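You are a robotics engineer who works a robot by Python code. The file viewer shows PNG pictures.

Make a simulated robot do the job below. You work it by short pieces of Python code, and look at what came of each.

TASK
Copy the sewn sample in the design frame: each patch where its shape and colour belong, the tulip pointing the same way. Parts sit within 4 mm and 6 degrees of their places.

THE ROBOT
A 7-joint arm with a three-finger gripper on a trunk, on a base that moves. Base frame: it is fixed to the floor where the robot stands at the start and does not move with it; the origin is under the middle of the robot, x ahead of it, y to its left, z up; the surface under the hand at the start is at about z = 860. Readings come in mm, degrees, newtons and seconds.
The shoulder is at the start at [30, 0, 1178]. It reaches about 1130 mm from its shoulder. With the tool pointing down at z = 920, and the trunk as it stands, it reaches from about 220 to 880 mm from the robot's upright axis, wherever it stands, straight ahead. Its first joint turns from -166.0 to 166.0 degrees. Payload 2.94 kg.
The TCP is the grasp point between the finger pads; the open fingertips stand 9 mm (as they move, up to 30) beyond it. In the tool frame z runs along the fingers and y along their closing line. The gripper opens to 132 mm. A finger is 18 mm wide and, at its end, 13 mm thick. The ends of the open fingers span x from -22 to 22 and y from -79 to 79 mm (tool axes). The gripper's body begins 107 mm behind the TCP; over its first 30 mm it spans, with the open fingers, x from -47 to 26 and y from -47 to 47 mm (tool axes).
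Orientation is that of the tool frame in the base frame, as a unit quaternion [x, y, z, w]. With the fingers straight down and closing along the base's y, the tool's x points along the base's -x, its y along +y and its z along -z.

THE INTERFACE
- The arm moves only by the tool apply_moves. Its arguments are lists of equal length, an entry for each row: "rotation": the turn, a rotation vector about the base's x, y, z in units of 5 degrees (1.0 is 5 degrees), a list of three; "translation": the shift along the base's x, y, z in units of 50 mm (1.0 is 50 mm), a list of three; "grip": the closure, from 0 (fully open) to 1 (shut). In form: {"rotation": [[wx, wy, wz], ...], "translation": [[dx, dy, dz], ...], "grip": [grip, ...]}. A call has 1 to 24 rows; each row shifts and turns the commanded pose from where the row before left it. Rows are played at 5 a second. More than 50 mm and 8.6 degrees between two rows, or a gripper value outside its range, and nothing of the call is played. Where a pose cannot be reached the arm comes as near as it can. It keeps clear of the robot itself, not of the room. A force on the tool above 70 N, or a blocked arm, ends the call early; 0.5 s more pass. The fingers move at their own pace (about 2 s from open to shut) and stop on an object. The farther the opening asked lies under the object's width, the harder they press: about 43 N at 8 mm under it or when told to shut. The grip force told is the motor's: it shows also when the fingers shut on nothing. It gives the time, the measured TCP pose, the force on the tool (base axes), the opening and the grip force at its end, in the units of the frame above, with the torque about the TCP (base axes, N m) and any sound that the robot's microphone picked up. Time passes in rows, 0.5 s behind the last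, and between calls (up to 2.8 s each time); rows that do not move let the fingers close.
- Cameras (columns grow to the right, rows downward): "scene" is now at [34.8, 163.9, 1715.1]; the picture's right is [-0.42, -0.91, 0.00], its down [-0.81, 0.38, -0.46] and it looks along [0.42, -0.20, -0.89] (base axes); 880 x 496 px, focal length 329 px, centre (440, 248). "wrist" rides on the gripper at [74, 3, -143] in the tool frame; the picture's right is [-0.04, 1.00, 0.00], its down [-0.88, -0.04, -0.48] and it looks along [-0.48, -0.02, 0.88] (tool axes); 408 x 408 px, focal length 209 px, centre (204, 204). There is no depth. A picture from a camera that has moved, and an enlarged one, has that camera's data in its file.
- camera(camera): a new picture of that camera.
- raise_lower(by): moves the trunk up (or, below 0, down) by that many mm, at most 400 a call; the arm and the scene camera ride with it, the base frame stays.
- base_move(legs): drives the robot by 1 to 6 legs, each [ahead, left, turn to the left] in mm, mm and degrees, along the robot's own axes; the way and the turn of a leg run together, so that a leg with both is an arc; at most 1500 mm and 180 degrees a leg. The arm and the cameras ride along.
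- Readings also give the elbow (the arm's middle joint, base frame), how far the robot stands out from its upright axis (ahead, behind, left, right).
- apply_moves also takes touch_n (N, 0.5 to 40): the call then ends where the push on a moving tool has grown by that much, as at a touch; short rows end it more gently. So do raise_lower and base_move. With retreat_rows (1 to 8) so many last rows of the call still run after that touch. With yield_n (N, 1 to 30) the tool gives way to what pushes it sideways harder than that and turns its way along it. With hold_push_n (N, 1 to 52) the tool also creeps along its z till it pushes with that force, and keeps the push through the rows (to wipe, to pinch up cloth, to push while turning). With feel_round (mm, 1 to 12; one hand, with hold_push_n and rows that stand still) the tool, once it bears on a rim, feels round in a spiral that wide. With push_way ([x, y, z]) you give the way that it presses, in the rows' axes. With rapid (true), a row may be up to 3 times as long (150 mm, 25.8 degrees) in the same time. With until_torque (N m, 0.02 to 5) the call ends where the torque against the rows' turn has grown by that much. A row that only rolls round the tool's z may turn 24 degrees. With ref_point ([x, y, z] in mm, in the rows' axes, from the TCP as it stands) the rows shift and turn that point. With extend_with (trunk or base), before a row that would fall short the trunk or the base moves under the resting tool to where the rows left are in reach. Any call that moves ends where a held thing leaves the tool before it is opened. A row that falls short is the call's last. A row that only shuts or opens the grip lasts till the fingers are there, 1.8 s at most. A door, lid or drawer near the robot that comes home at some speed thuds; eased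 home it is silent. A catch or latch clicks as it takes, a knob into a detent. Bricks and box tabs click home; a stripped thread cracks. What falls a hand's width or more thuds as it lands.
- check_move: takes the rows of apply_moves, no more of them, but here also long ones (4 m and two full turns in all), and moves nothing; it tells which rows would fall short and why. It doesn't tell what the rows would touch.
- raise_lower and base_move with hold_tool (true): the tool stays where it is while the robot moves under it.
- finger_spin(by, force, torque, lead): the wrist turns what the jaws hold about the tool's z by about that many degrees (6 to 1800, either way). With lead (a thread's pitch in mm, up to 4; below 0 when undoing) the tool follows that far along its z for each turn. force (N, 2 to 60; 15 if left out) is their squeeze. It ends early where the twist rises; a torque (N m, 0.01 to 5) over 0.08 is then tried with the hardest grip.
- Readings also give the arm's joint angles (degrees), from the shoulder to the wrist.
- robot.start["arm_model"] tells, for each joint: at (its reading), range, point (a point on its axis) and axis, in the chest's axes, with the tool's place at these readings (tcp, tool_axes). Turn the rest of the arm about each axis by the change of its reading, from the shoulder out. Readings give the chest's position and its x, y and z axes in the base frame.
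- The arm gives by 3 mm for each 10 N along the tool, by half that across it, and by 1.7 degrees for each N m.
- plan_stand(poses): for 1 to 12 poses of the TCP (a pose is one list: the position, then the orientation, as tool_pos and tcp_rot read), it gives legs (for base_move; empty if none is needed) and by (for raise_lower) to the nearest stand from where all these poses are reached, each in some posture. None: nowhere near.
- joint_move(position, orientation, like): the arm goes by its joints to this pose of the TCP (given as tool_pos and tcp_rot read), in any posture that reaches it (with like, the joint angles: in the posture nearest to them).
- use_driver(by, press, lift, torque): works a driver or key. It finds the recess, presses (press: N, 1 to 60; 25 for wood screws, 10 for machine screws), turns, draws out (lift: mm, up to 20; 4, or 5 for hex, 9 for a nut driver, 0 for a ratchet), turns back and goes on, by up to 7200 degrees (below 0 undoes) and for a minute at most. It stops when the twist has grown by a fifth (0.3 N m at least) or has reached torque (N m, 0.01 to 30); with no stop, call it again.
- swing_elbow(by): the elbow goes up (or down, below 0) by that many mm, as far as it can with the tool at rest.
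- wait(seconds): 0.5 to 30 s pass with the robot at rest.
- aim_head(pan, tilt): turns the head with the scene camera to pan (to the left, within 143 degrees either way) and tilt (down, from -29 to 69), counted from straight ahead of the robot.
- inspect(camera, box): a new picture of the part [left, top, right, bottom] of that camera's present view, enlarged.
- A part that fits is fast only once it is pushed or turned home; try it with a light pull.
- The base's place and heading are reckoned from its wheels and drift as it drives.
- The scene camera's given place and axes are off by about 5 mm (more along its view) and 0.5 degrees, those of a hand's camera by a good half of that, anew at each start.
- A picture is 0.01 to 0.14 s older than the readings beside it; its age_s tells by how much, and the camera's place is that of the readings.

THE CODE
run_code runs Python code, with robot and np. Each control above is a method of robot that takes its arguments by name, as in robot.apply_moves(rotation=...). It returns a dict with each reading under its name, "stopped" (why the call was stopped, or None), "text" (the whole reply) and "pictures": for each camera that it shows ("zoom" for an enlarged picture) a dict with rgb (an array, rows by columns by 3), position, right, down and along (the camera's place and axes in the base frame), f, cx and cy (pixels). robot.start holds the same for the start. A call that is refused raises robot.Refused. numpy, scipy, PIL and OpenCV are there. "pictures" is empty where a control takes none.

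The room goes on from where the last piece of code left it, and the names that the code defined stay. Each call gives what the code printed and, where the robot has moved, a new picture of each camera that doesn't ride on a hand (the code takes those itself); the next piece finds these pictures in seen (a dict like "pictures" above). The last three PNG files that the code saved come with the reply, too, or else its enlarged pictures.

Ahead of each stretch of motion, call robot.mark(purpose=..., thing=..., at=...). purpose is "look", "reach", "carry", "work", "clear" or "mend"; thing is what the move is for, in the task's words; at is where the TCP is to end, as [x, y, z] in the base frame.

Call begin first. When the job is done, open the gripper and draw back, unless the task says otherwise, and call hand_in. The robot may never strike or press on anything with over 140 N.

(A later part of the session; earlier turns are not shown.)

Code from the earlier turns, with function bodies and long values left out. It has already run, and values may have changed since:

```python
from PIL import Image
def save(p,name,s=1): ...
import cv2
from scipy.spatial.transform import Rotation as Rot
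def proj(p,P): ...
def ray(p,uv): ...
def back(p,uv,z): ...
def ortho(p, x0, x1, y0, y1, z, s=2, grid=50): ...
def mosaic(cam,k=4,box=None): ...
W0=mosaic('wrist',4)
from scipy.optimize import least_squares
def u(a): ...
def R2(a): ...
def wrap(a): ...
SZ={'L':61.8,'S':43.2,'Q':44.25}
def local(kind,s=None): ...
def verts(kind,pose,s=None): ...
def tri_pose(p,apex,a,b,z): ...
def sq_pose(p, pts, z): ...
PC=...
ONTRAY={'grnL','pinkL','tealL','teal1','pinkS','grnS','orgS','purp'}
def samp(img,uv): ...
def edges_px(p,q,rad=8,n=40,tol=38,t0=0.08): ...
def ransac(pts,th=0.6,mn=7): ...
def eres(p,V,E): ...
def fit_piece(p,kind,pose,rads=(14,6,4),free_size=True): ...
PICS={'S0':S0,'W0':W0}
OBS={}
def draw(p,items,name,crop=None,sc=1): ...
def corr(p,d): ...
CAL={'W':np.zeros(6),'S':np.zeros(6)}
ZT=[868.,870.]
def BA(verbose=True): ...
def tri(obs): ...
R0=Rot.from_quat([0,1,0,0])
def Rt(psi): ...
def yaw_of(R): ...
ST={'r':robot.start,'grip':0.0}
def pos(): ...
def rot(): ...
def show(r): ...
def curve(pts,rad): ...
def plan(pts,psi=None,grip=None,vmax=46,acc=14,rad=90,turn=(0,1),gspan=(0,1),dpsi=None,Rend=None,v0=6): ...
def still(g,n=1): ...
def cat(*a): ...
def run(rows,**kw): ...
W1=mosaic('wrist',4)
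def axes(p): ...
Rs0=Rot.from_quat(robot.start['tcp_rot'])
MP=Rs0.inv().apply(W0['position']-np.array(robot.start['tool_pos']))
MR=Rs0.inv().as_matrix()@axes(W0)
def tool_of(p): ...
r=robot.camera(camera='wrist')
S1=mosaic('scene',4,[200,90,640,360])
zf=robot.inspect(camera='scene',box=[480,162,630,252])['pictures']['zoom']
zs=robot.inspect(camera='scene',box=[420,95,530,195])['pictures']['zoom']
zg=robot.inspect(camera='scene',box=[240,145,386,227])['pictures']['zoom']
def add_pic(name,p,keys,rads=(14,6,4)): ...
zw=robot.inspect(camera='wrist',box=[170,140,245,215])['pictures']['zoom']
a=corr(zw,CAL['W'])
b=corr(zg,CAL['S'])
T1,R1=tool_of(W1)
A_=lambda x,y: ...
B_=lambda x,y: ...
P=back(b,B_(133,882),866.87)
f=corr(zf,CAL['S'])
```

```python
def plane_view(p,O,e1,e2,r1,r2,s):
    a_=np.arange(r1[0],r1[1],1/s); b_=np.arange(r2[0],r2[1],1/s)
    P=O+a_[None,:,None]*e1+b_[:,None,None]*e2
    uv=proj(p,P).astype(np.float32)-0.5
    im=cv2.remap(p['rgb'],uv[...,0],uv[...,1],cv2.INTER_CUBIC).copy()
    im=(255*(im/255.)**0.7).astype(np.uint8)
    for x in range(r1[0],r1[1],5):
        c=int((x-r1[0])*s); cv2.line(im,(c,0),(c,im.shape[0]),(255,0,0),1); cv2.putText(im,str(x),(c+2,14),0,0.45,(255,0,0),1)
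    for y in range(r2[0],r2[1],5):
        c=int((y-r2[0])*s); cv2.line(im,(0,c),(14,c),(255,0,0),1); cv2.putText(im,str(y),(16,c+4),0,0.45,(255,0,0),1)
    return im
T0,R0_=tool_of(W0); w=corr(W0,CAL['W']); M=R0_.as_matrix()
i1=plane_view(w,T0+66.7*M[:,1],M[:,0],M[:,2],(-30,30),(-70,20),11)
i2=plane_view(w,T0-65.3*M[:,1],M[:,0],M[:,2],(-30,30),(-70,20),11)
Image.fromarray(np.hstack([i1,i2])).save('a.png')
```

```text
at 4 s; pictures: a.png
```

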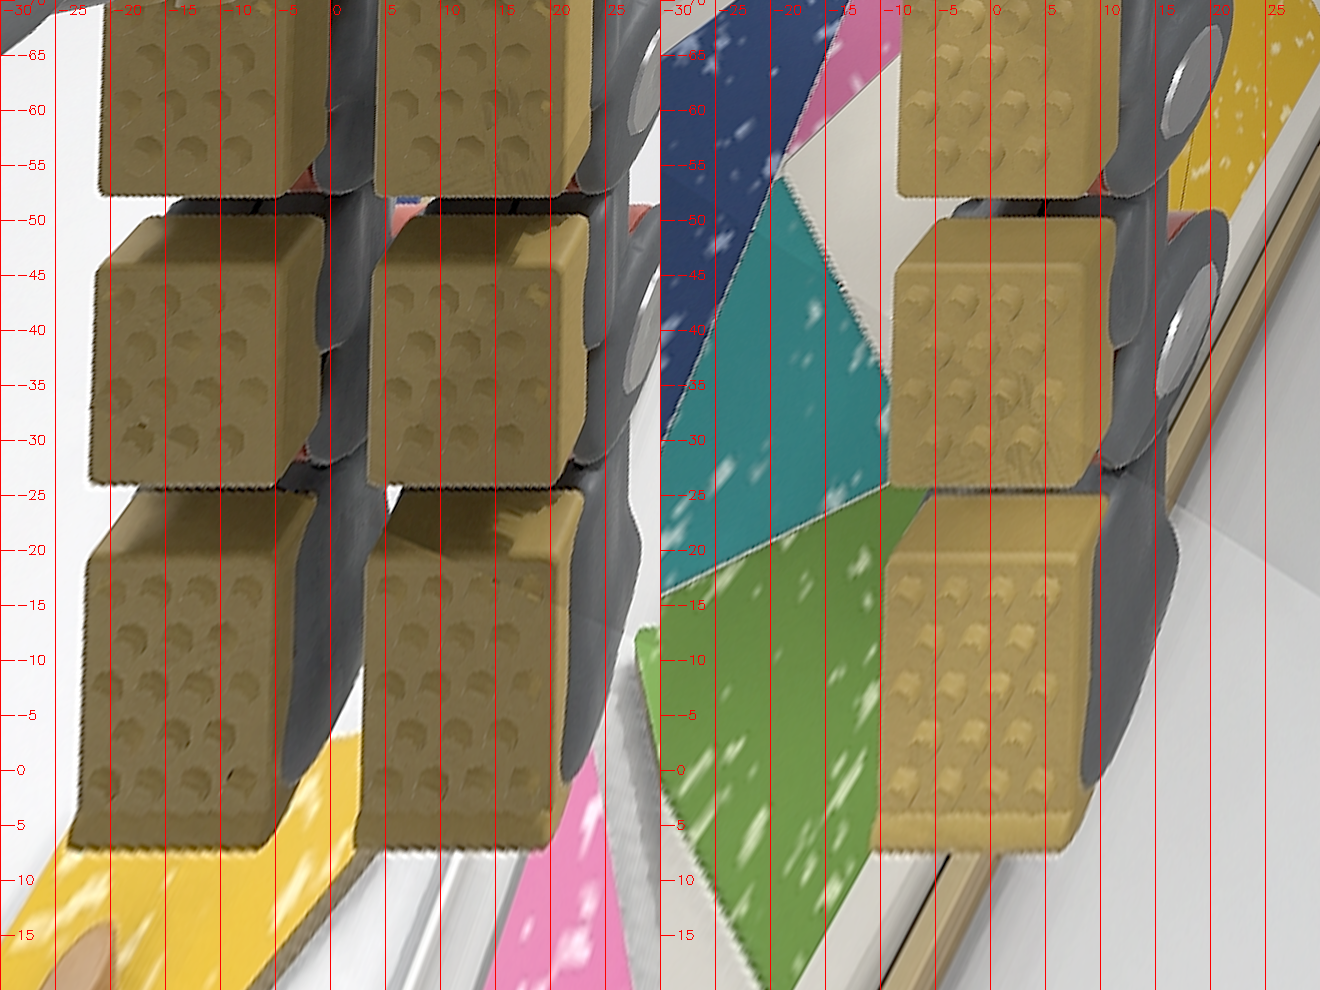

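```python
def refresh():
    p=robot.camera(camera='wrist')['pictures']['wrist']; ST['T'],ST['R']=tool_of(p); ST['cam']=p
def pos(): return ST['T'].copy()
def rot(): return ST['R']
def run(rows,**kw):
    r=robot.apply_moves(**rows,**kw); ST['r']=r; ST['grip']=rows['grip'][-1]; show(r); refresh()
    print('   cam-derived',pos(),'yaw %.2f'%yaw_of(rot()),'tilt',np.degrees(rot().apply([0,0,1])[:2])); return r
refresh()
KN=np.array([-1.4,1.45,33.2])
def grasp_pos(k,psi):
    po=PC[k][1]; return np.array([po[0],po[1],po[3]])-Rt(psi).apply(KN)
def fl(v): return [float(round(x,1)) for x in v]
g=grasp_pos('navy1',-10); print(g)
robot.mark(purpose='reach',thing='large navy patch',at=fl(g))
r=run(plan([g+[0,0,35],g],psi=-10,vmax=18,acc=6,v0=3))
zw=robot.inspect(camera='wrist',box=[153,135,255,237])['pictures']['zoom']; save(zw,'zw.png',2)
print(rot().inv().apply(np.r_[PC['navy1'][1][:2],ZT[0]]-pos()))
zg=robot.inspect(camera='scene',box=[276,165,358,247])['pictures']['zoom']; save(zg,'zg.png',1.6)
```

```text
[711.56 267.91 900.07]
t 5.3 pos [711.0, 268.9, 898.6] yaw -10.10 tilt [0.36 0.2 ] F [0.9, 0.2, 0.2] T [-0.02, -0.03, 0.02] w 36.5 0.2 stop None j [-21.5, 44.9, 18.0, 66.1, 0.0, 50.2, 31.6] []
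   cam-derived [709.74 270.56 897.57] yaw -10.15 tilt [0.15 0.2 ]
[-3.59 -0.96 30.7 ]
at 5 s; pictures: scene, zw.png, zg.png
```

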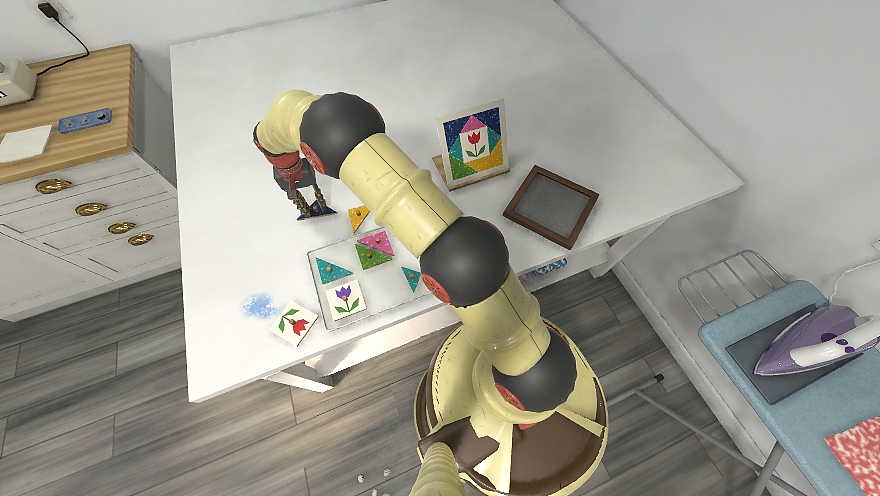

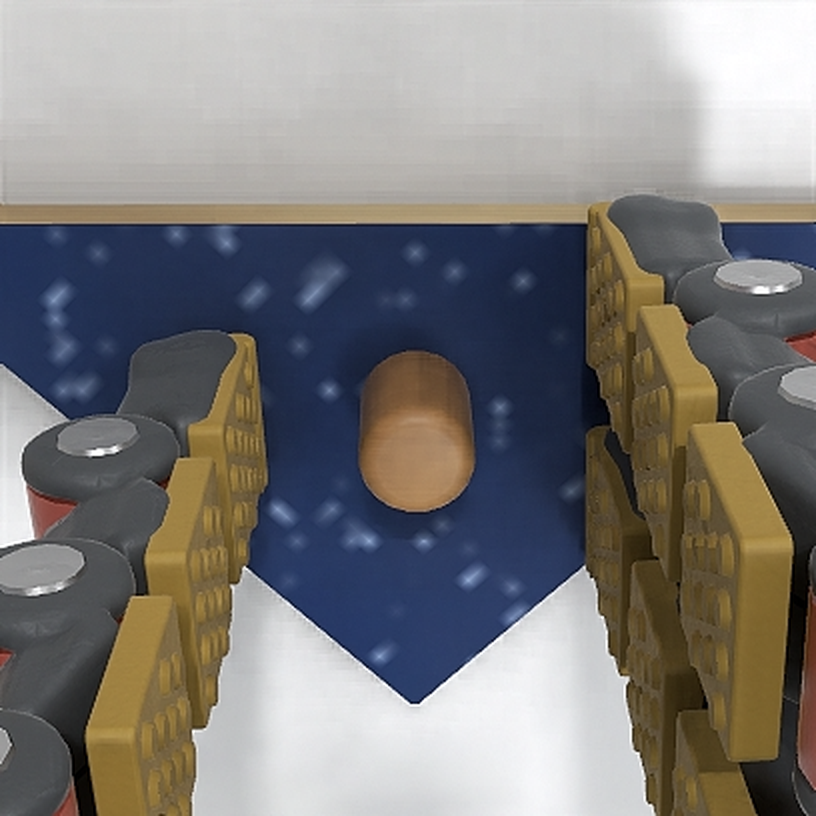

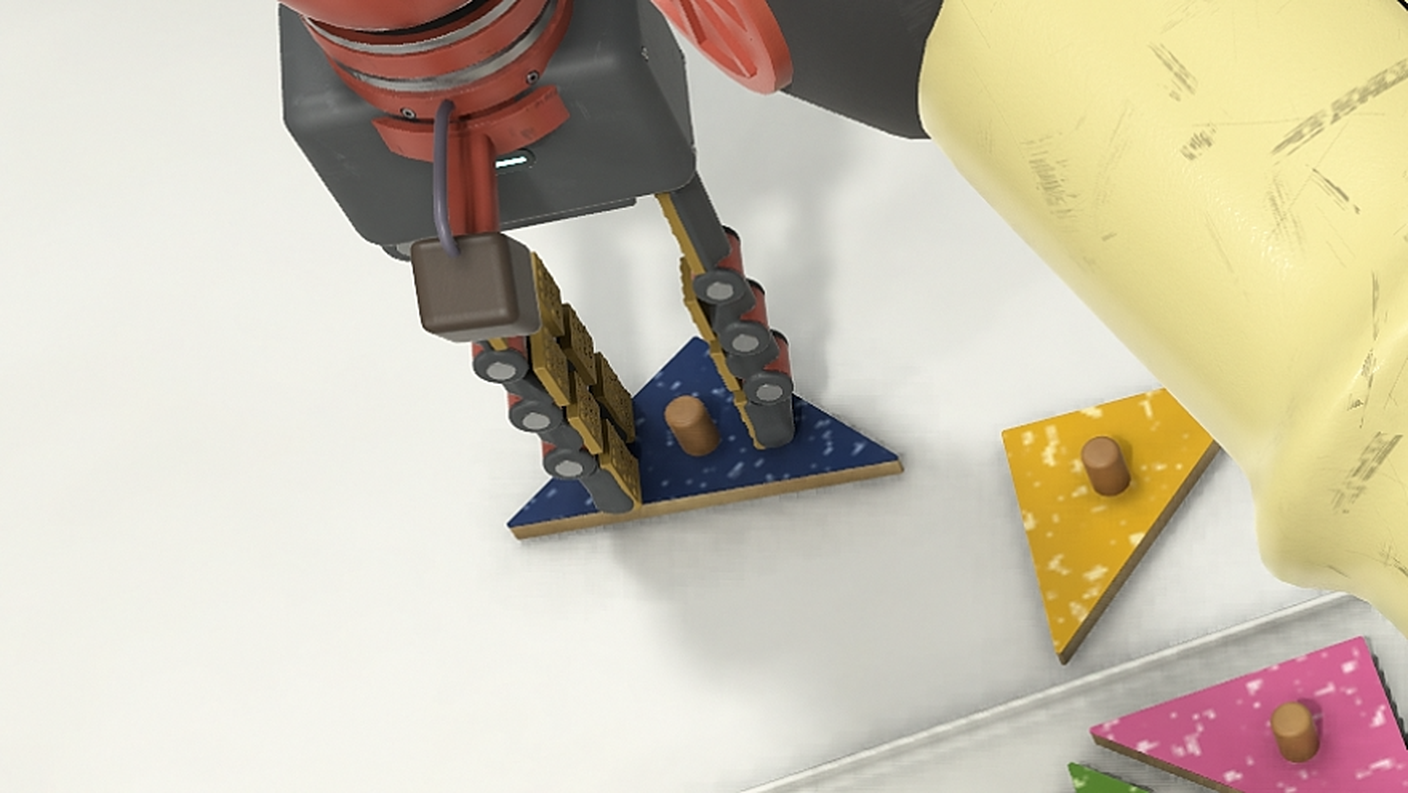

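```python
refresh(); print(pos(), r['text'])
print(tool_of(zw)[0])
W2=mosaic('wrist',4); print(tool_of(W2)[0],yaw_of(tool_of(W2)[1]))
add_pic('W2',W2,['navy1','yelL','teal2'],(22,8,4))
```

```text
[709.74 270.56 897.57] clock: 5.3
tool_pos: [711.0, 268.9, 898.6]
tcp_rot: [0.088, 0.996, 0.002, 0.003]
wrist_force: [0.9, 0.2, 0.2]
wrist_torque: [-0.02, -0.03, 0.02]
gripper_width: 36.5
finger_force: 0.2
joint angles: [-21.5, 44.9, 18.0, 66.1, 0.0, 50.2, 31.6]
elbow: [380.4, 136.5, 1400.1]
joints allow a turn about the tool's z of: [140.0, -200.0]
trunk travel left (down, up): [-242.0, 298.0]
robot x, y, heading: [2.5, -1.4, 0.2]
stands out: [772.0, 270.0, 326.0, 270.0]
chest position: [7.7, 2.8, 1177.7]
chest axes: [[1.0, 0.0, -0.0061], [0.0, 1.0, -0.0031], [0.0061, 0.0031, 1.0]]
head pan, tilt: [-25.0, 62.5]
[709.74 270.56 897.57]
[709.74 270.56 897.57] -10.153691315322838
W2 navy1 [712.54 270.   -12.78 866.87] [-0.65  0.91 -0.07  0.  ] 62.24 [17, 28, 25] 0.15
W2 yelL [643.45 157.06  38.63 866.87] [-0.33  1.77  0.03  0.  ] 61.98 [31, 34, 33] 0.22
W2 teal2 [758.07  68.71 -63.57 866.87] [-1.51  2.95  0.01  0.  ] 43.93 [28, 25, 29] 0.17
at 5 s; pictures: 078_zoom.png, 079_zoom.png, 080_zoom.png
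```

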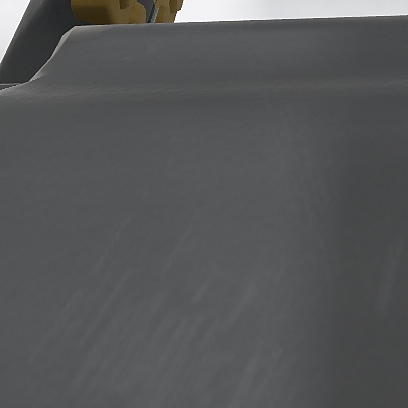

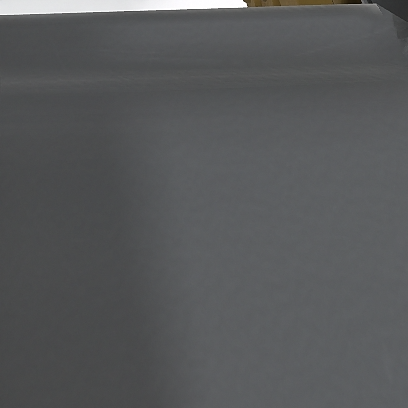

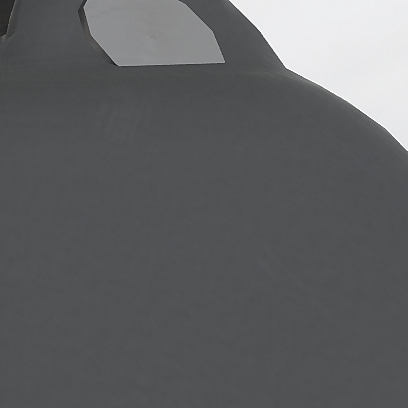

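```python
import inspect as _i
ERR={}
def BA(verbose=True):
    pn=list(PICS); ks=[k for k in PC if any(b==k for a,b in OBS)]
    x0=np.r_[CAL['W'],CAL['S'],ZT,SZ['L'],SZ['S'],SZ['Q'],np.concatenate([PC[k][1][:3] for k in ks]),np.concatenate([ERR.get(n,np.zeros(6)) for n in pn])]
    o2=17+3*len(ks)
    O2={k:[e if len(e)==0 else np.array([e[:len(e)//2].mean(0),e[len(e)//2:].mean(0)]) for e in E] for k,E in OBS.items()}
    def f(x,rob):
        r=[x[:3]/2,x[3:6]/0.3,x[6:9]/np.array([4,4,8]),x[9:12]/0.5,[(x[12]-866.5)/2]]
        cams={}
        for i,n in enumerate(pn):
            e=x[o2+6*i:o2+6*i+6]; r+= [e[:3]/0.7,e[3:]/0.15]
            cams[n]=corr(PICS[n],(x[:6] if n[0]=='W' else x[6:12])+e)
        for (a,b),E2 in O2.items():
            i=ks.index(b); kind=PC[b][0]
            V=verts(kind,np.r_[x[17+3*i:20+3*i],x[13] if b in ONTRAY else x[12]],x[14+'LSQ'.index(kind)])
            rr=eres(cams[a],V,E2)/0.35
            r.append(np.sign(rr)*np.sqrt(4*np.log1p(rr**2/4)) if rob else rr)
        return np.concatenate(r)
    o=least_squares(f,x0,method='lm',args=(0,)); o=least_squares(f,o.x,method='lm',args=(1,)); x=o.x
    sd=np.sqrt(np.diag(np.linalg.pinv(o.jac.T@o.jac)))
    CAL['W']=x[:6];CAL['S']=x[6:12];ZT[:]=x[12:14]
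    for i,c in enumerate('LSQ'): SZ[c]=x[14+i]
    for i,k in enumerate(ks): PC[k]=(PC[k][0],np.r_[x[17+3*i:20+3*i],ZT[k in ONTRAY]])
    print('cost',o.cost,len(o.fun)); print('W',x[:6],sd[:6]);print('S',x[6:12],sd[6:12]);print('z,size',x[12:17],sd[12:17])
    for i,n in enumerate(pn): ERR[n]=x[o2+6*i:o2+6*i+6]; print(n,ERR[n])
    if verbose:
        for i,k in enumerate(ks): print(k,PC[k][1],sd[17+3*i:20+3*i])
CW_old=CAL['W'].copy()
BA(False)
# fixed camera->hand frame (as used when the fingers were measured)
def handcam(p):
    q=dict(p); q['position']=MP.copy(); q['right'],q['down'],q['along']=MR.T
    return corr(q,CW_old)
def hand_from(pc):
    h=handcam(pc); R=axes(pc)@axes(h).T; return pc['position']-R@h['position'],Rot.from_matrix(R)
for n in ('W0','W1','W2'):
    T,R=hand_from(corr(PICS[n],CAL['W']+ERR[n])); print(n,T,yaw_of(R),np.degrees(R.apply([0,0,1])[:2]))
print('knob in hand',R.inv().apply(np.r_[PC['navy1'][1][:2],ZT[0]]-T))
a=corr(zw,CAL['W']+ERR['W2']); b=corr(zg,CAL['S'])
print(fit_piece(b,'L',PC['navy1'][1],(6,4))[0]-PC['navy1'][1])
for n,pa,pb in [('near pad tip',(589,207),(640,505)),('far pad tip',(587,431),(634,440)),('thumb',(254,338),(756,446))]:
    X,e=tri([(a,np.array(pa)/2),(b,np.array(pb)/1.6)]); print(n,X,e,R.inv().apply(X-T))
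draw(W2,[E for (a_,b_),E in OBS.items() if a_=='W2'],'a.png',[0,200,1300,1300],0.8)
```

```text
cost 20.16898660448067 283
W [-0.38  0.42  0.22  0.21  0.1   0.06] [1.76 1.67 1.56 0.1  0.11 0.14]
S [-0.68  1.98 -5.48  0.17  0.01 -0.07] [2.32 2.03 2.64 0.12 0.13 0.15]
z,size [866.43 870.42  62.57  44.1   44.62] [1.44 1.55 0.16 0.12 0.11]
S0 [-0.06  0.05  0.03  0.01  0.   -0.  ]
W0 [-0.07  0.02  0.09  0.02  0.06  0.03]
W1 [ 0.17 -0.2   0.33  0.08  0.04  0.05]
S1 [ 0.04  0.01 -0.07  0.   -0.   -0.  ]
W2 [-0.15  0.23 -0.4  -0.05 -0.08 -0.06]
W0 [ 486.05   -2.02 1132.79] 0.04831537825002507 [-0.13 -0.13]
W1 [710.11 265.47 963.93] -10.075777440277479 [-0.27 -0.07]
W2 [709.72 270.24 898.17] -10.090972839471444 [0.16 0.01]
knob in hand [-3.24 -0.23 31.75]
[-0.07  0.19 -0.02  0.  ]
near pad tip [693.33 292.63 871.31] [1.2, 0.5] [20.13 19.15 26.81]
far pad tip [718.91 288.13 870.45] [1.4, 0.6] [-5.84 19.2  27.75]
thumb [700.16 254.08 870.47] [1.1, 0.5] [  6.65 -17.61  27.67]
at 5 s; pictures: a.png
```

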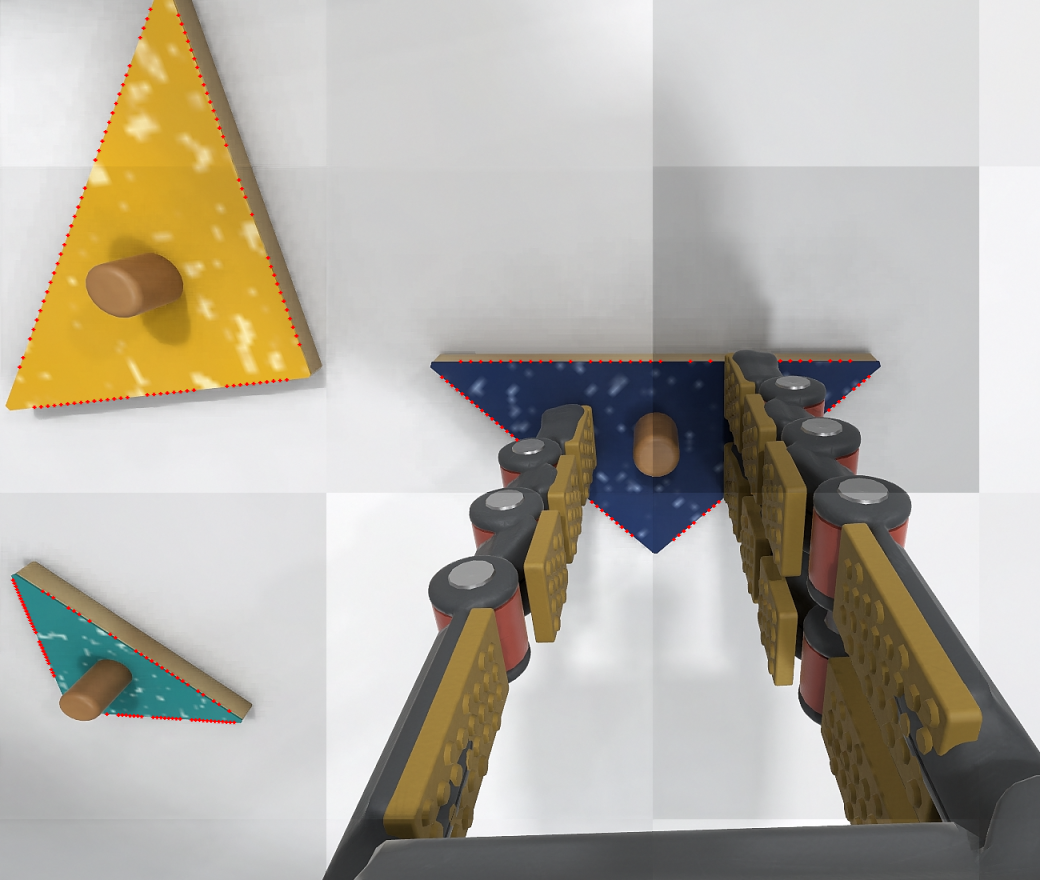

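```python
CMD={'p':np.array([711.39,270.07,897.75]),'R':Rt(-10)*tool_of(W1)[1].inv()*Rt(-10)}
print(yaw_of(CMD['R']),np.degrees(CMD['R'].apply([0,0,1])[:2]))
def pos(): return CMD['p'].copy()
def rot(): return CMD['R']
def run(rows,**kw):
    r=robot.apply_moves(**rows,**kw); ST['r']=r; ST['grip']=rows['grip'][-1]; show(r); refresh()
    CMD['p']=CMD['p']+np.sum(rows['translation'],0)*50
    for w in rows['rotation']: CMD['R']=Rot.from_rotvec(np.radians(np.array(w)*5))*CMD['R']
    if r['stopped']: CMD['p']=np.array(r['tool_pos']); CMD['R']=Rot.from_quat(r['tcp_rot']); print(r['text'])
    print('   cmd',pos(),'%.2f'%yaw_of(rot()),'cam-derived err',ST['T']-pos(),'yaw %.2f'%yaw_of(ST['R']),'tilt',np.degrees(ST['R'].apply([0,0,1])[:2])); return r
d=R.apply(np.array([-3.24,-0.23,31.75])-[-1.4,1.45,32.7]); print(d)
SHUT=1-6/132
robot.mark(purpose='reach',thing='large navy patch',at=fl(pos()+d))
r=run(cat(plan([pos()+d],grip=1-26/132,v0=2,acc=0),still(SHUT,1)))
W3=mosaic('wrist',4,[0,0,408,306]); draw(W3,[],'a.png',[400,300,1250,1100],1.3)
```

```text
-9.904921073980733 [0.19 0.06]
[ 1.51 -1.98  0.95]
t 6.9 pos [712.0, 265.8, 900.3] yaw -9.98 tilt [-0.01 -0.11] F [0.0, -0.1, 0.2] T [0.02, 0.0, -0.04] w 10.3 24.3 stop None j [-21.4, 45.1, 17.8, 65.8, -0.1, 50.9, 31.3] []
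   cmd [712.9  268.09 898.7 ] -9.90 cam-derived err [-2.11 -0.81  0.53] yaw -9.83 tilt [-0.02 -0.06]
at 7 s; pictures: scene, a.png
```

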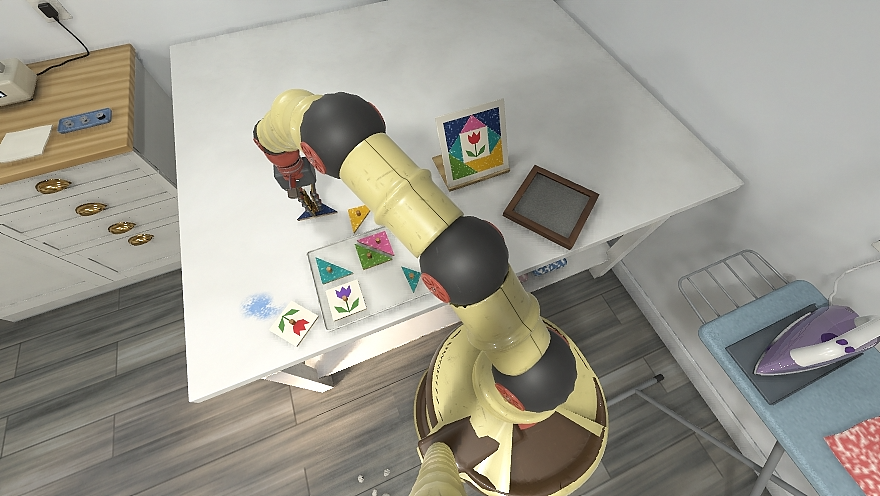

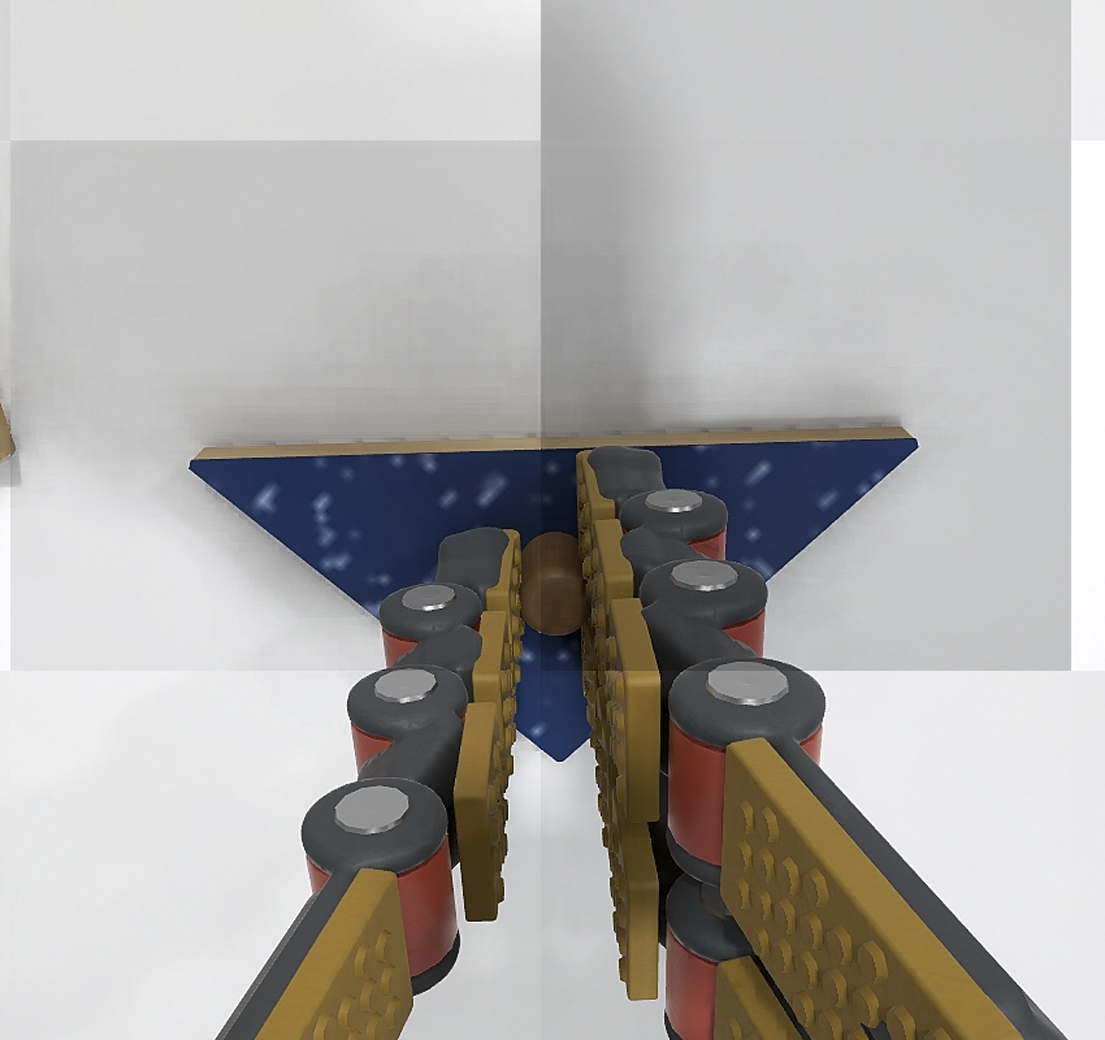

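```python
def verts6(kind,x):
    # pose in the hand frame: xyz, yaw (relative to hand yaw), two tilts
    Rm=R0.inv()*Rot.from_rotvec(np.radians([x[4],x[5],0]))*Rot.from_euler('z',x[3],degrees=True)
    v=local(kind); return Rm.apply(np.c_[v,np.zeros(len(v))])+x[:3]
COL={}
def fit_held(p,kind,x0,rads=(24,8,4),col=None,tilt_sd=3,n=70,tol=38):
    h=handcam(p); x=np.array(x0,float); x0=np.array(x0,float); edges_px.col=col
    for rad in rads:
        E=edges_px(h,proj(h,verts6(kind,x)),rad,n=n,t0=0.04,tol=tol)
        f=lambda x:np.r_[eres(h,verts6(kind,x),E)/0.7,(x-x0)/np.array([3,3,3,10,tilt_sd,tilt_sd])]
        o=least_squares(f,x,loss='soft_l1'); x=o.x
    edges_px.col=None
    rr=eres(h,verts6(kind,x),E); sd=np.sqrt(np.diag(np.linalg.inv(o.jac.T@o.jac)))
    print('held',x,'sd',sd,[len(e) for e in E],'rms %.2f'%np.sqrt((rr**2).mean()))
    return x,E
COL['navy']=np.median(W3['rgb'][660:690,620:700].reshape(-1,3),0)
hx,E=fit_held(W2,'L',[-3,0,32,-2.7,0,0],col=COL['navy'])
hx,E=fit_held(W3,'L',[-1.4,1.4,33,-1.5,0,0],col=COL['navy'])
FR=np.array([424.3,-399.5,32.3,881.])
def slot(ang,rad): return np.r_[FR[:2]+rad*u(FR[2]+ang),wrap(FR[2]+ang)]
def tool_for(sl,hx,ztop):
    psi=wrap(sl[2]-hx[3]); return np.r_[sl[:2],ztop]-Rt(psi).apply(hx[:3]),psi
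sl=slot(-45,85.3); t,psi=tool_for(sl,hx,881+6+18); print(t,psi)
p=pos()
rows=plan([p+[0,0,65],[505,-70,975],t+[0,0,35],t],psi=psi,turn=(0.05,0.97),rad=200)
print(len(rows['grip']),robot.check_move(**rows)['text'])
robot.mark(purpose='carry',thing='large navy patch',at=fl(t-[0,0,25]))
r=run(rows)
W4=mosaic('wrist',4,[0,0,408,306]); save(W4,'a.png')
hx,E=fit_held(W4,'L',hx,col=COL['navy'])
```

```text
held [-3.13 -0.38 31.52 -2.36  0.61  0.28] sd [0.06 0.48 0.12 0.62 1.93 0.14] [35, 57, 45] rms 0.13
held [-2.14  1.39 32.61 -0.73  0.55  0.1 ] sd [0.06 0.51 0.11 0.62 2.   0.18] [30, 58, 38] rms 0.11
[ 505.13 -419.17  937.61] -11.973377615271971
21 every row is in reach
t 12.3 pos [506.2, -421.5, 940.7] yaw -11.82 tilt [0.25 0.2 ] F [-0.5, -0.4, 0.2] T [-0.02, -0.01, -0.01] w 10.3 24.1 stop None j [41.7, 28.2, 24.8, 82.3, 0.4, 44.4, -30.1] []
   cmd [ 505.13 -419.17  937.61] -11.97 cam-derived err [-0.21 -0.71  0.99] yaw -11.72 tilt [0.15 0.08]
held [-2.21  1.45 32.6  -1.17  0.61  0.17] sd [0.07 0.52 0.14 0.63 2.05 0.2 ] [33, 41, 22] rms 0.12
at 12 s; pictures: scene, a.png
```

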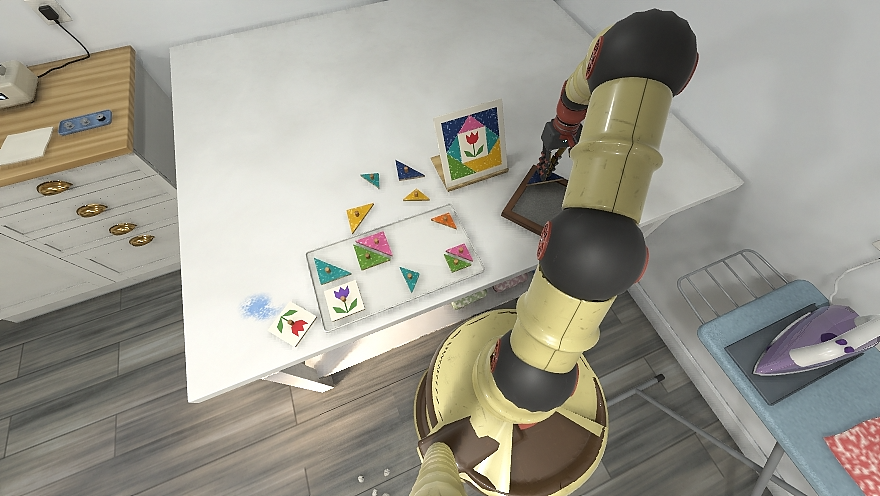

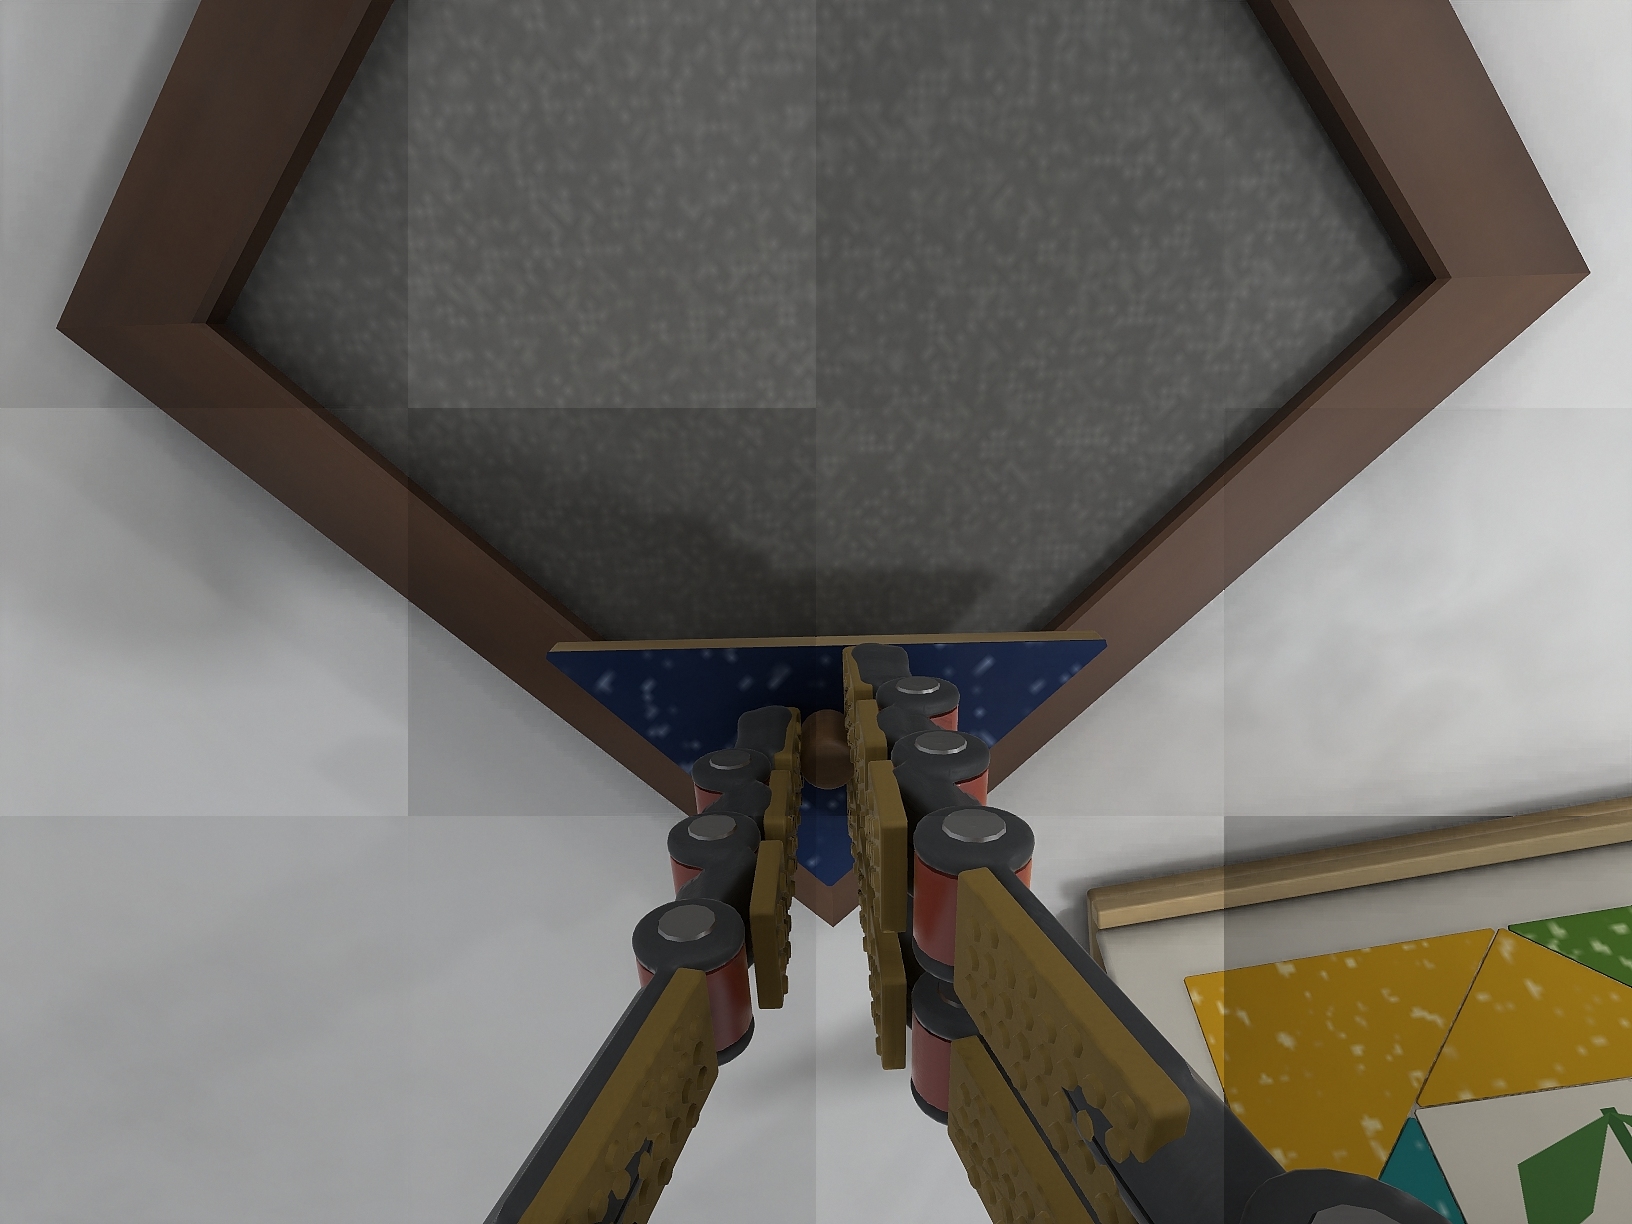

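```python
from scipy.ndimage import gaussian_filter1d
FS={'out':111.5,'in':91.2,'floor':873.}
def line_pts(p,A,B,rad,test,n=70,th=0.6):
    """edge points along the 3D line A-B; normal points to the right of A->B seen from above (outward for ccw)"""
    img=p['rgb']; H,W=img.shape[:2]; d=(B-A)/np.linalg.norm(B-A); o=np.array([d[1],-d[0],0]); pts=[]
    ss=np.arange(-rad-4,rad+4.01,0.25)
    for t in np.linspace(0.02,0.98,n):
        X=A+t*(B-A)
        if (X-p['position'])@p['along']<20: continue
        P=proj(p,X)
        if not(rad+6<P[0]<W-rad-6 and rad+6<P[1]<H-rad-6): continue
        dd=proj(p,X+d)-P; dd/=np.linalg.norm(dd); nn=np.array([dd[1],-dd[0]])
        if nn@(proj(p,X+o)-P)<0: nn=-nn
        pr=samp(img,P+ss[None,:,None]*nn+np.arange(-2,3)[:,None,None]*dd).mean(0)
        sig,ok=test(pr[:-24],pr[24:],pr)
        g=gaussian_filter1d(sig,3,order=1)[12:-12]; k=np.argmax(g*ok)
        if not ok[k] or g[k]<=0 or k==0 or k==len(g)-1 or g[k]<g[k-1] or g[k]<g[k+1]: continue
        s=ss[12+k]+0.25*0.5*(g[k-1]-g[k+1])/(g[k-1]-2*g[k]+g[k+1]-1e-9)
        pts.append(P+s*nn)
    return ransac(np.array(pts).reshape(-1,2),th,5)
brown=lambda c:(c[:,0]>1.12*c[:,1])&(c[:,1]>c[:,2]*0.98)&(c[:,0]<175)&(c[:,0]<2.6*c[:,2]+8)
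t_out=lambda a,b,pr:(pr.mean(1),brown(a)&(b.min(1)>a.mean(1)+22))
t_in=lambda a,b,pr:(pr[:,0],brown(b)&(b[:,0]>a[:,0]+6))
t_fl=lambda a,b,pr:((pr[:,0]-pr[:,1]*1.15),b[:,0]>b[:,1])
def frame_edges(p,rad,which='out'):
    V=verts('F',np.r_[FR[:3],FS['floor'] if which=='floor' else FR[3]],FS['out' if which=='out' else 'in']); E=[]
    for i in range(4):
        A,B=V[i],V[(i+1)%4]; d=(B-A)/np.linalg.norm(B-A); o=np.array([d[1],-d[0],0])
        inside=-(p['position']-A)@o
        if inside<(3 if which=='out' else 40): E.append(np.zeros((0,2))); continue
        E.append(line_pts(p,A,B,rad,{'out':t_out,'in':t_in,'floor':t_fl}[which],th=0.6 if which!='floor' else 1.0))
    return E
w4=corr(W4,CAL['W']); f=corr(zf,CAL['S']+ERR['S1'])
print(back(w4,np.array([(56,327),(833,926),(1590,272),(207,322),(1450,277)],float),881))
Eo=frame_edges(w4,18); Ei=frame_edges(w4,12,'in'); Ef=frame_edges(w4,10,'floor'); So=frame_edges(f,8); Si=frame_edges(f,4,'in')
print([[len(e) for e in E] for E in (Eo,Ei,Ef,So,Si)])
def ff(x):
    w=corr(W4,CAL['W']+x[7:13]); Vo=verts('F',x[:4],x[4]); Vi=verts('F',x[:4],x[5]); Vf=verts('F',np.r_[x[:3],x[6]],x[5])
    return np.r_[eres(w,Vo,Eo),eres(w,Vi,Ei),eres(w,Vf,Ef)*0.3,eres(f,Vo,So)*0.3,eres(f,Vi,Si)*0.1,(proj(f,Vi[0])-np.array([329,426])/1.6),proj(f,Vi[2])-np.array([823,675])/1.6,x[7:10]/0.7,x[10:13]/0.15]
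o=least_squares(ff,np.r_[FR,FS['out'],FS['in'],FS['floor'],np.zeros(6)],loss='soft_l1'); print(o.x,np.sqrt((o.fun**2).mean())); print(np.sqrt(np.diag(np.linalg.inv(o.jac.T@o.jac))))
draw(W4,[Eo,Ei,Ef,E],'a.png'); draw(zf,[So,Si],'b.png',None,1.5)
```

```text
[[ 389.31 -554.01  881.  ]
 [ 577.36 -433.83  881.  ]
 [ 457.51 -245.96  881.  ]
 [ 396.2  -523.2   881.  ]
 [ 451.39 -273.59  881.  ]]
[[17, 20, 57, 55], [22, 25, 38, 33], [24, 26, 39, 42], [0, 70, 70, 70], [0, 64, 70, 62]]
[ 423.66 -399.51   32.41  881.24  112.04   90.9   872.49   -5.55    0.35   -0.61    0.01    0.86    0.67] 9.39392842147294
[0.54 0.79 0.12 1.16 0.23 0.2  1.2  0.76 0.4  1.05 0.11 0.08 0.11]
at 12 s; pictures: a.png, b.png
```

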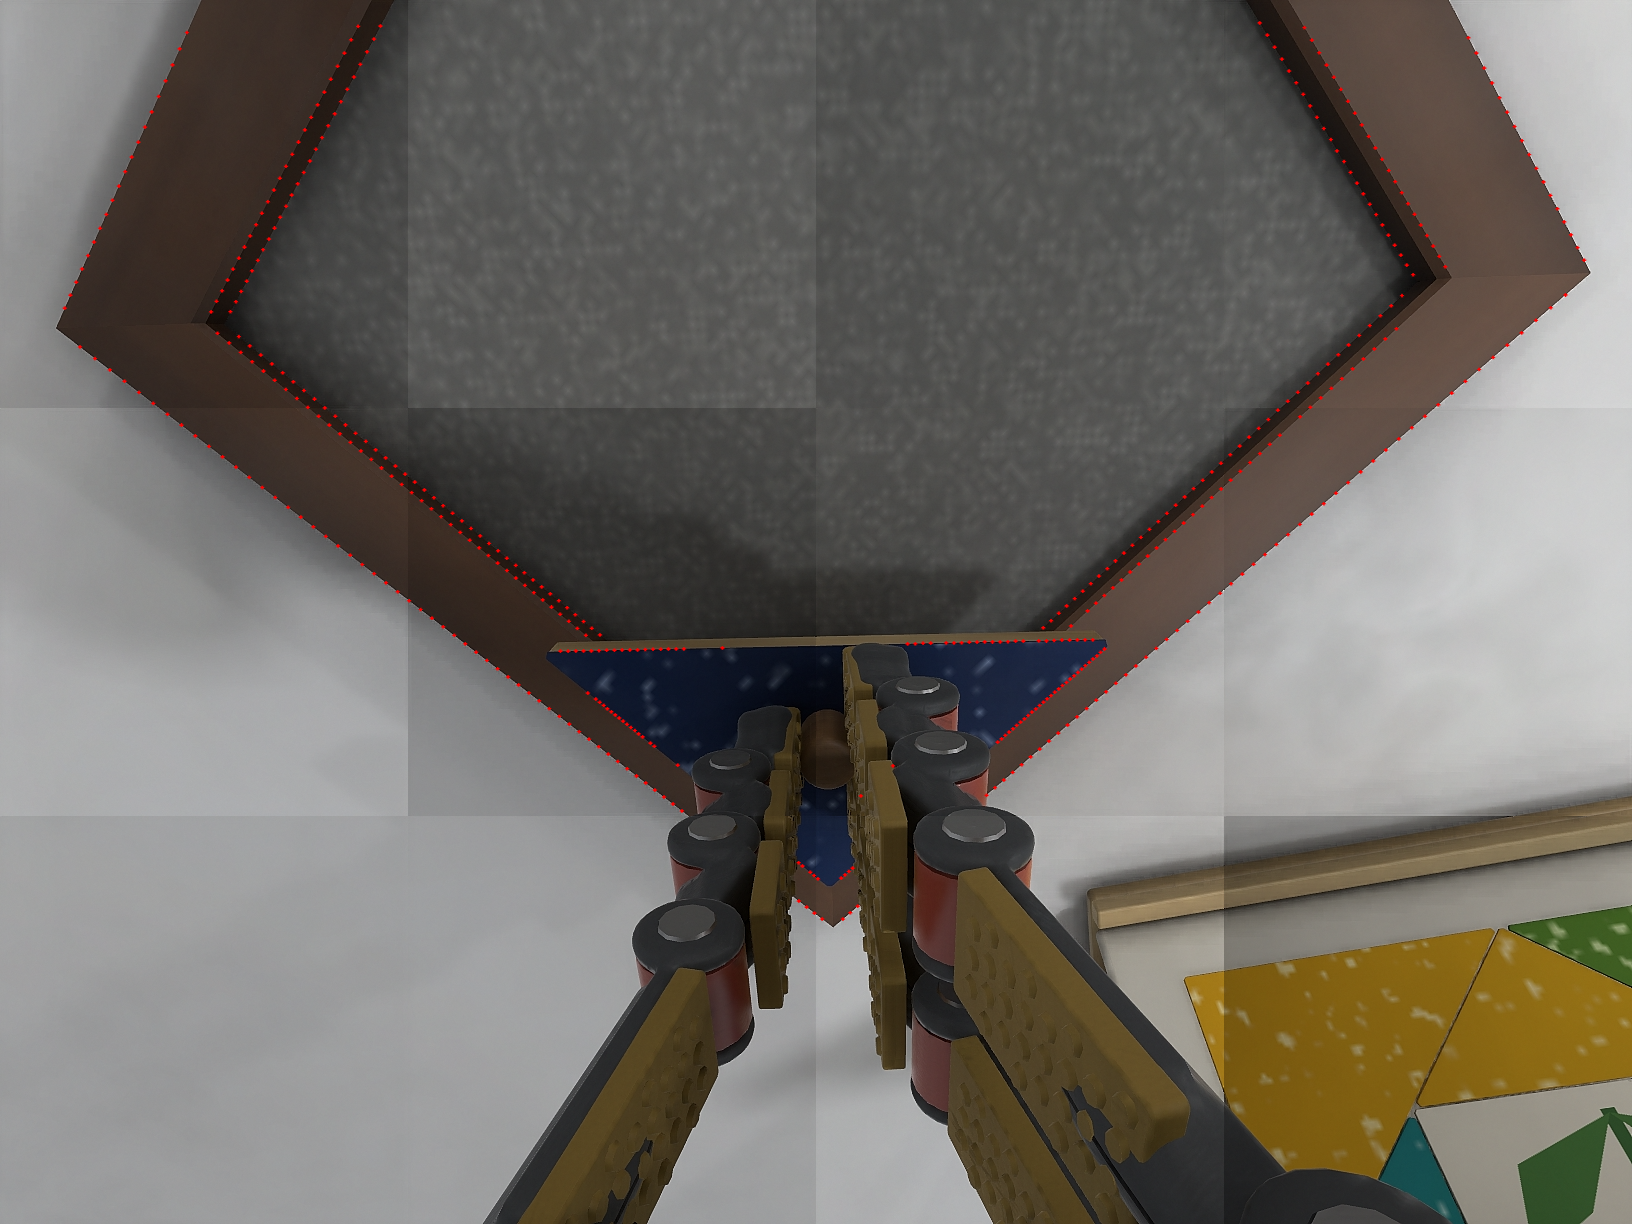

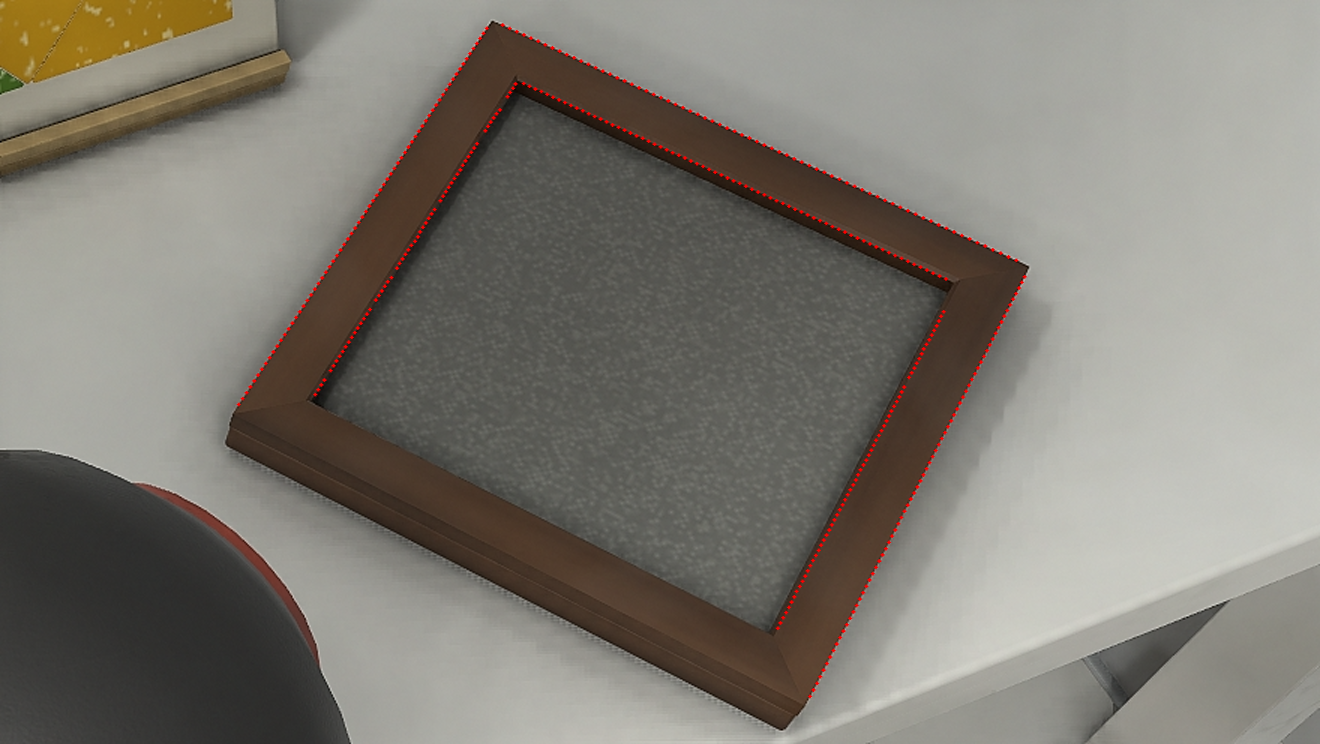

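```python
w0c=corr(W0,CAL['W']+ERR['W0'])
def ff(x):
    w=corr(W4,CAL['W']+x[8:14]); Vo=verts('F',x[:4],x[4]); Vi=verts('F',np.r_[x[:3],x[7]],x[5]); Vf=verts('F',np.r_[x[:3],x[6]],x[5])
    return np.r_[eres(w,Vo,Eo),eres(w,Vi,Ei),eres(w,Vf,Ef)*0.3,eres(f,Vo,So)*0.5,eres(f,Vi,Si)*0.3,(proj(f,Vi[0])-np.array([329,426])/1.6),proj(f,Vi[1])-np.array([823,675])/1.6,proj(w0c,Vo[0])-[271.6,508],x[8:11]/0.7,x[11:14]/0.15]
o=least_squares(ff,np.r_[FR,FS['out'],FS['in'],FS['floor'],880,np.zeros(6)]); print(o.x,np.sqrt((o.fun**2).mean())); print(np.sqrt(np.diag(np.linalg.inv(o.jac.T@o.jac)))); print(o.fun[-12:])
draw(W4,[],'a.png',[1350,190,1620,370],4)
zg=robot.inspect(camera='scene',box=[495,135,577,217])['pictures']['zoom']; save(zg,'zg.png',1.6)
```

```text
[ 423.12 -398.93   32.4   881.66  112.14   90.45  874.14  882.94   -4.16   -0.12   -1.59   -0.04    0.67    0.58] 1.3916163249525042
[0.25 0.38 0.06 0.54 0.11 0.13 0.6  0.58 0.34 0.22 0.52 0.05 0.04 0.05]
[ 2.06 -0.14  0.08 -0.83  1.36 -2.5  -5.94 -0.18 -2.28 -0.28  4.5   3.84]
at 12 s; pictures: a.png, zg.png
```

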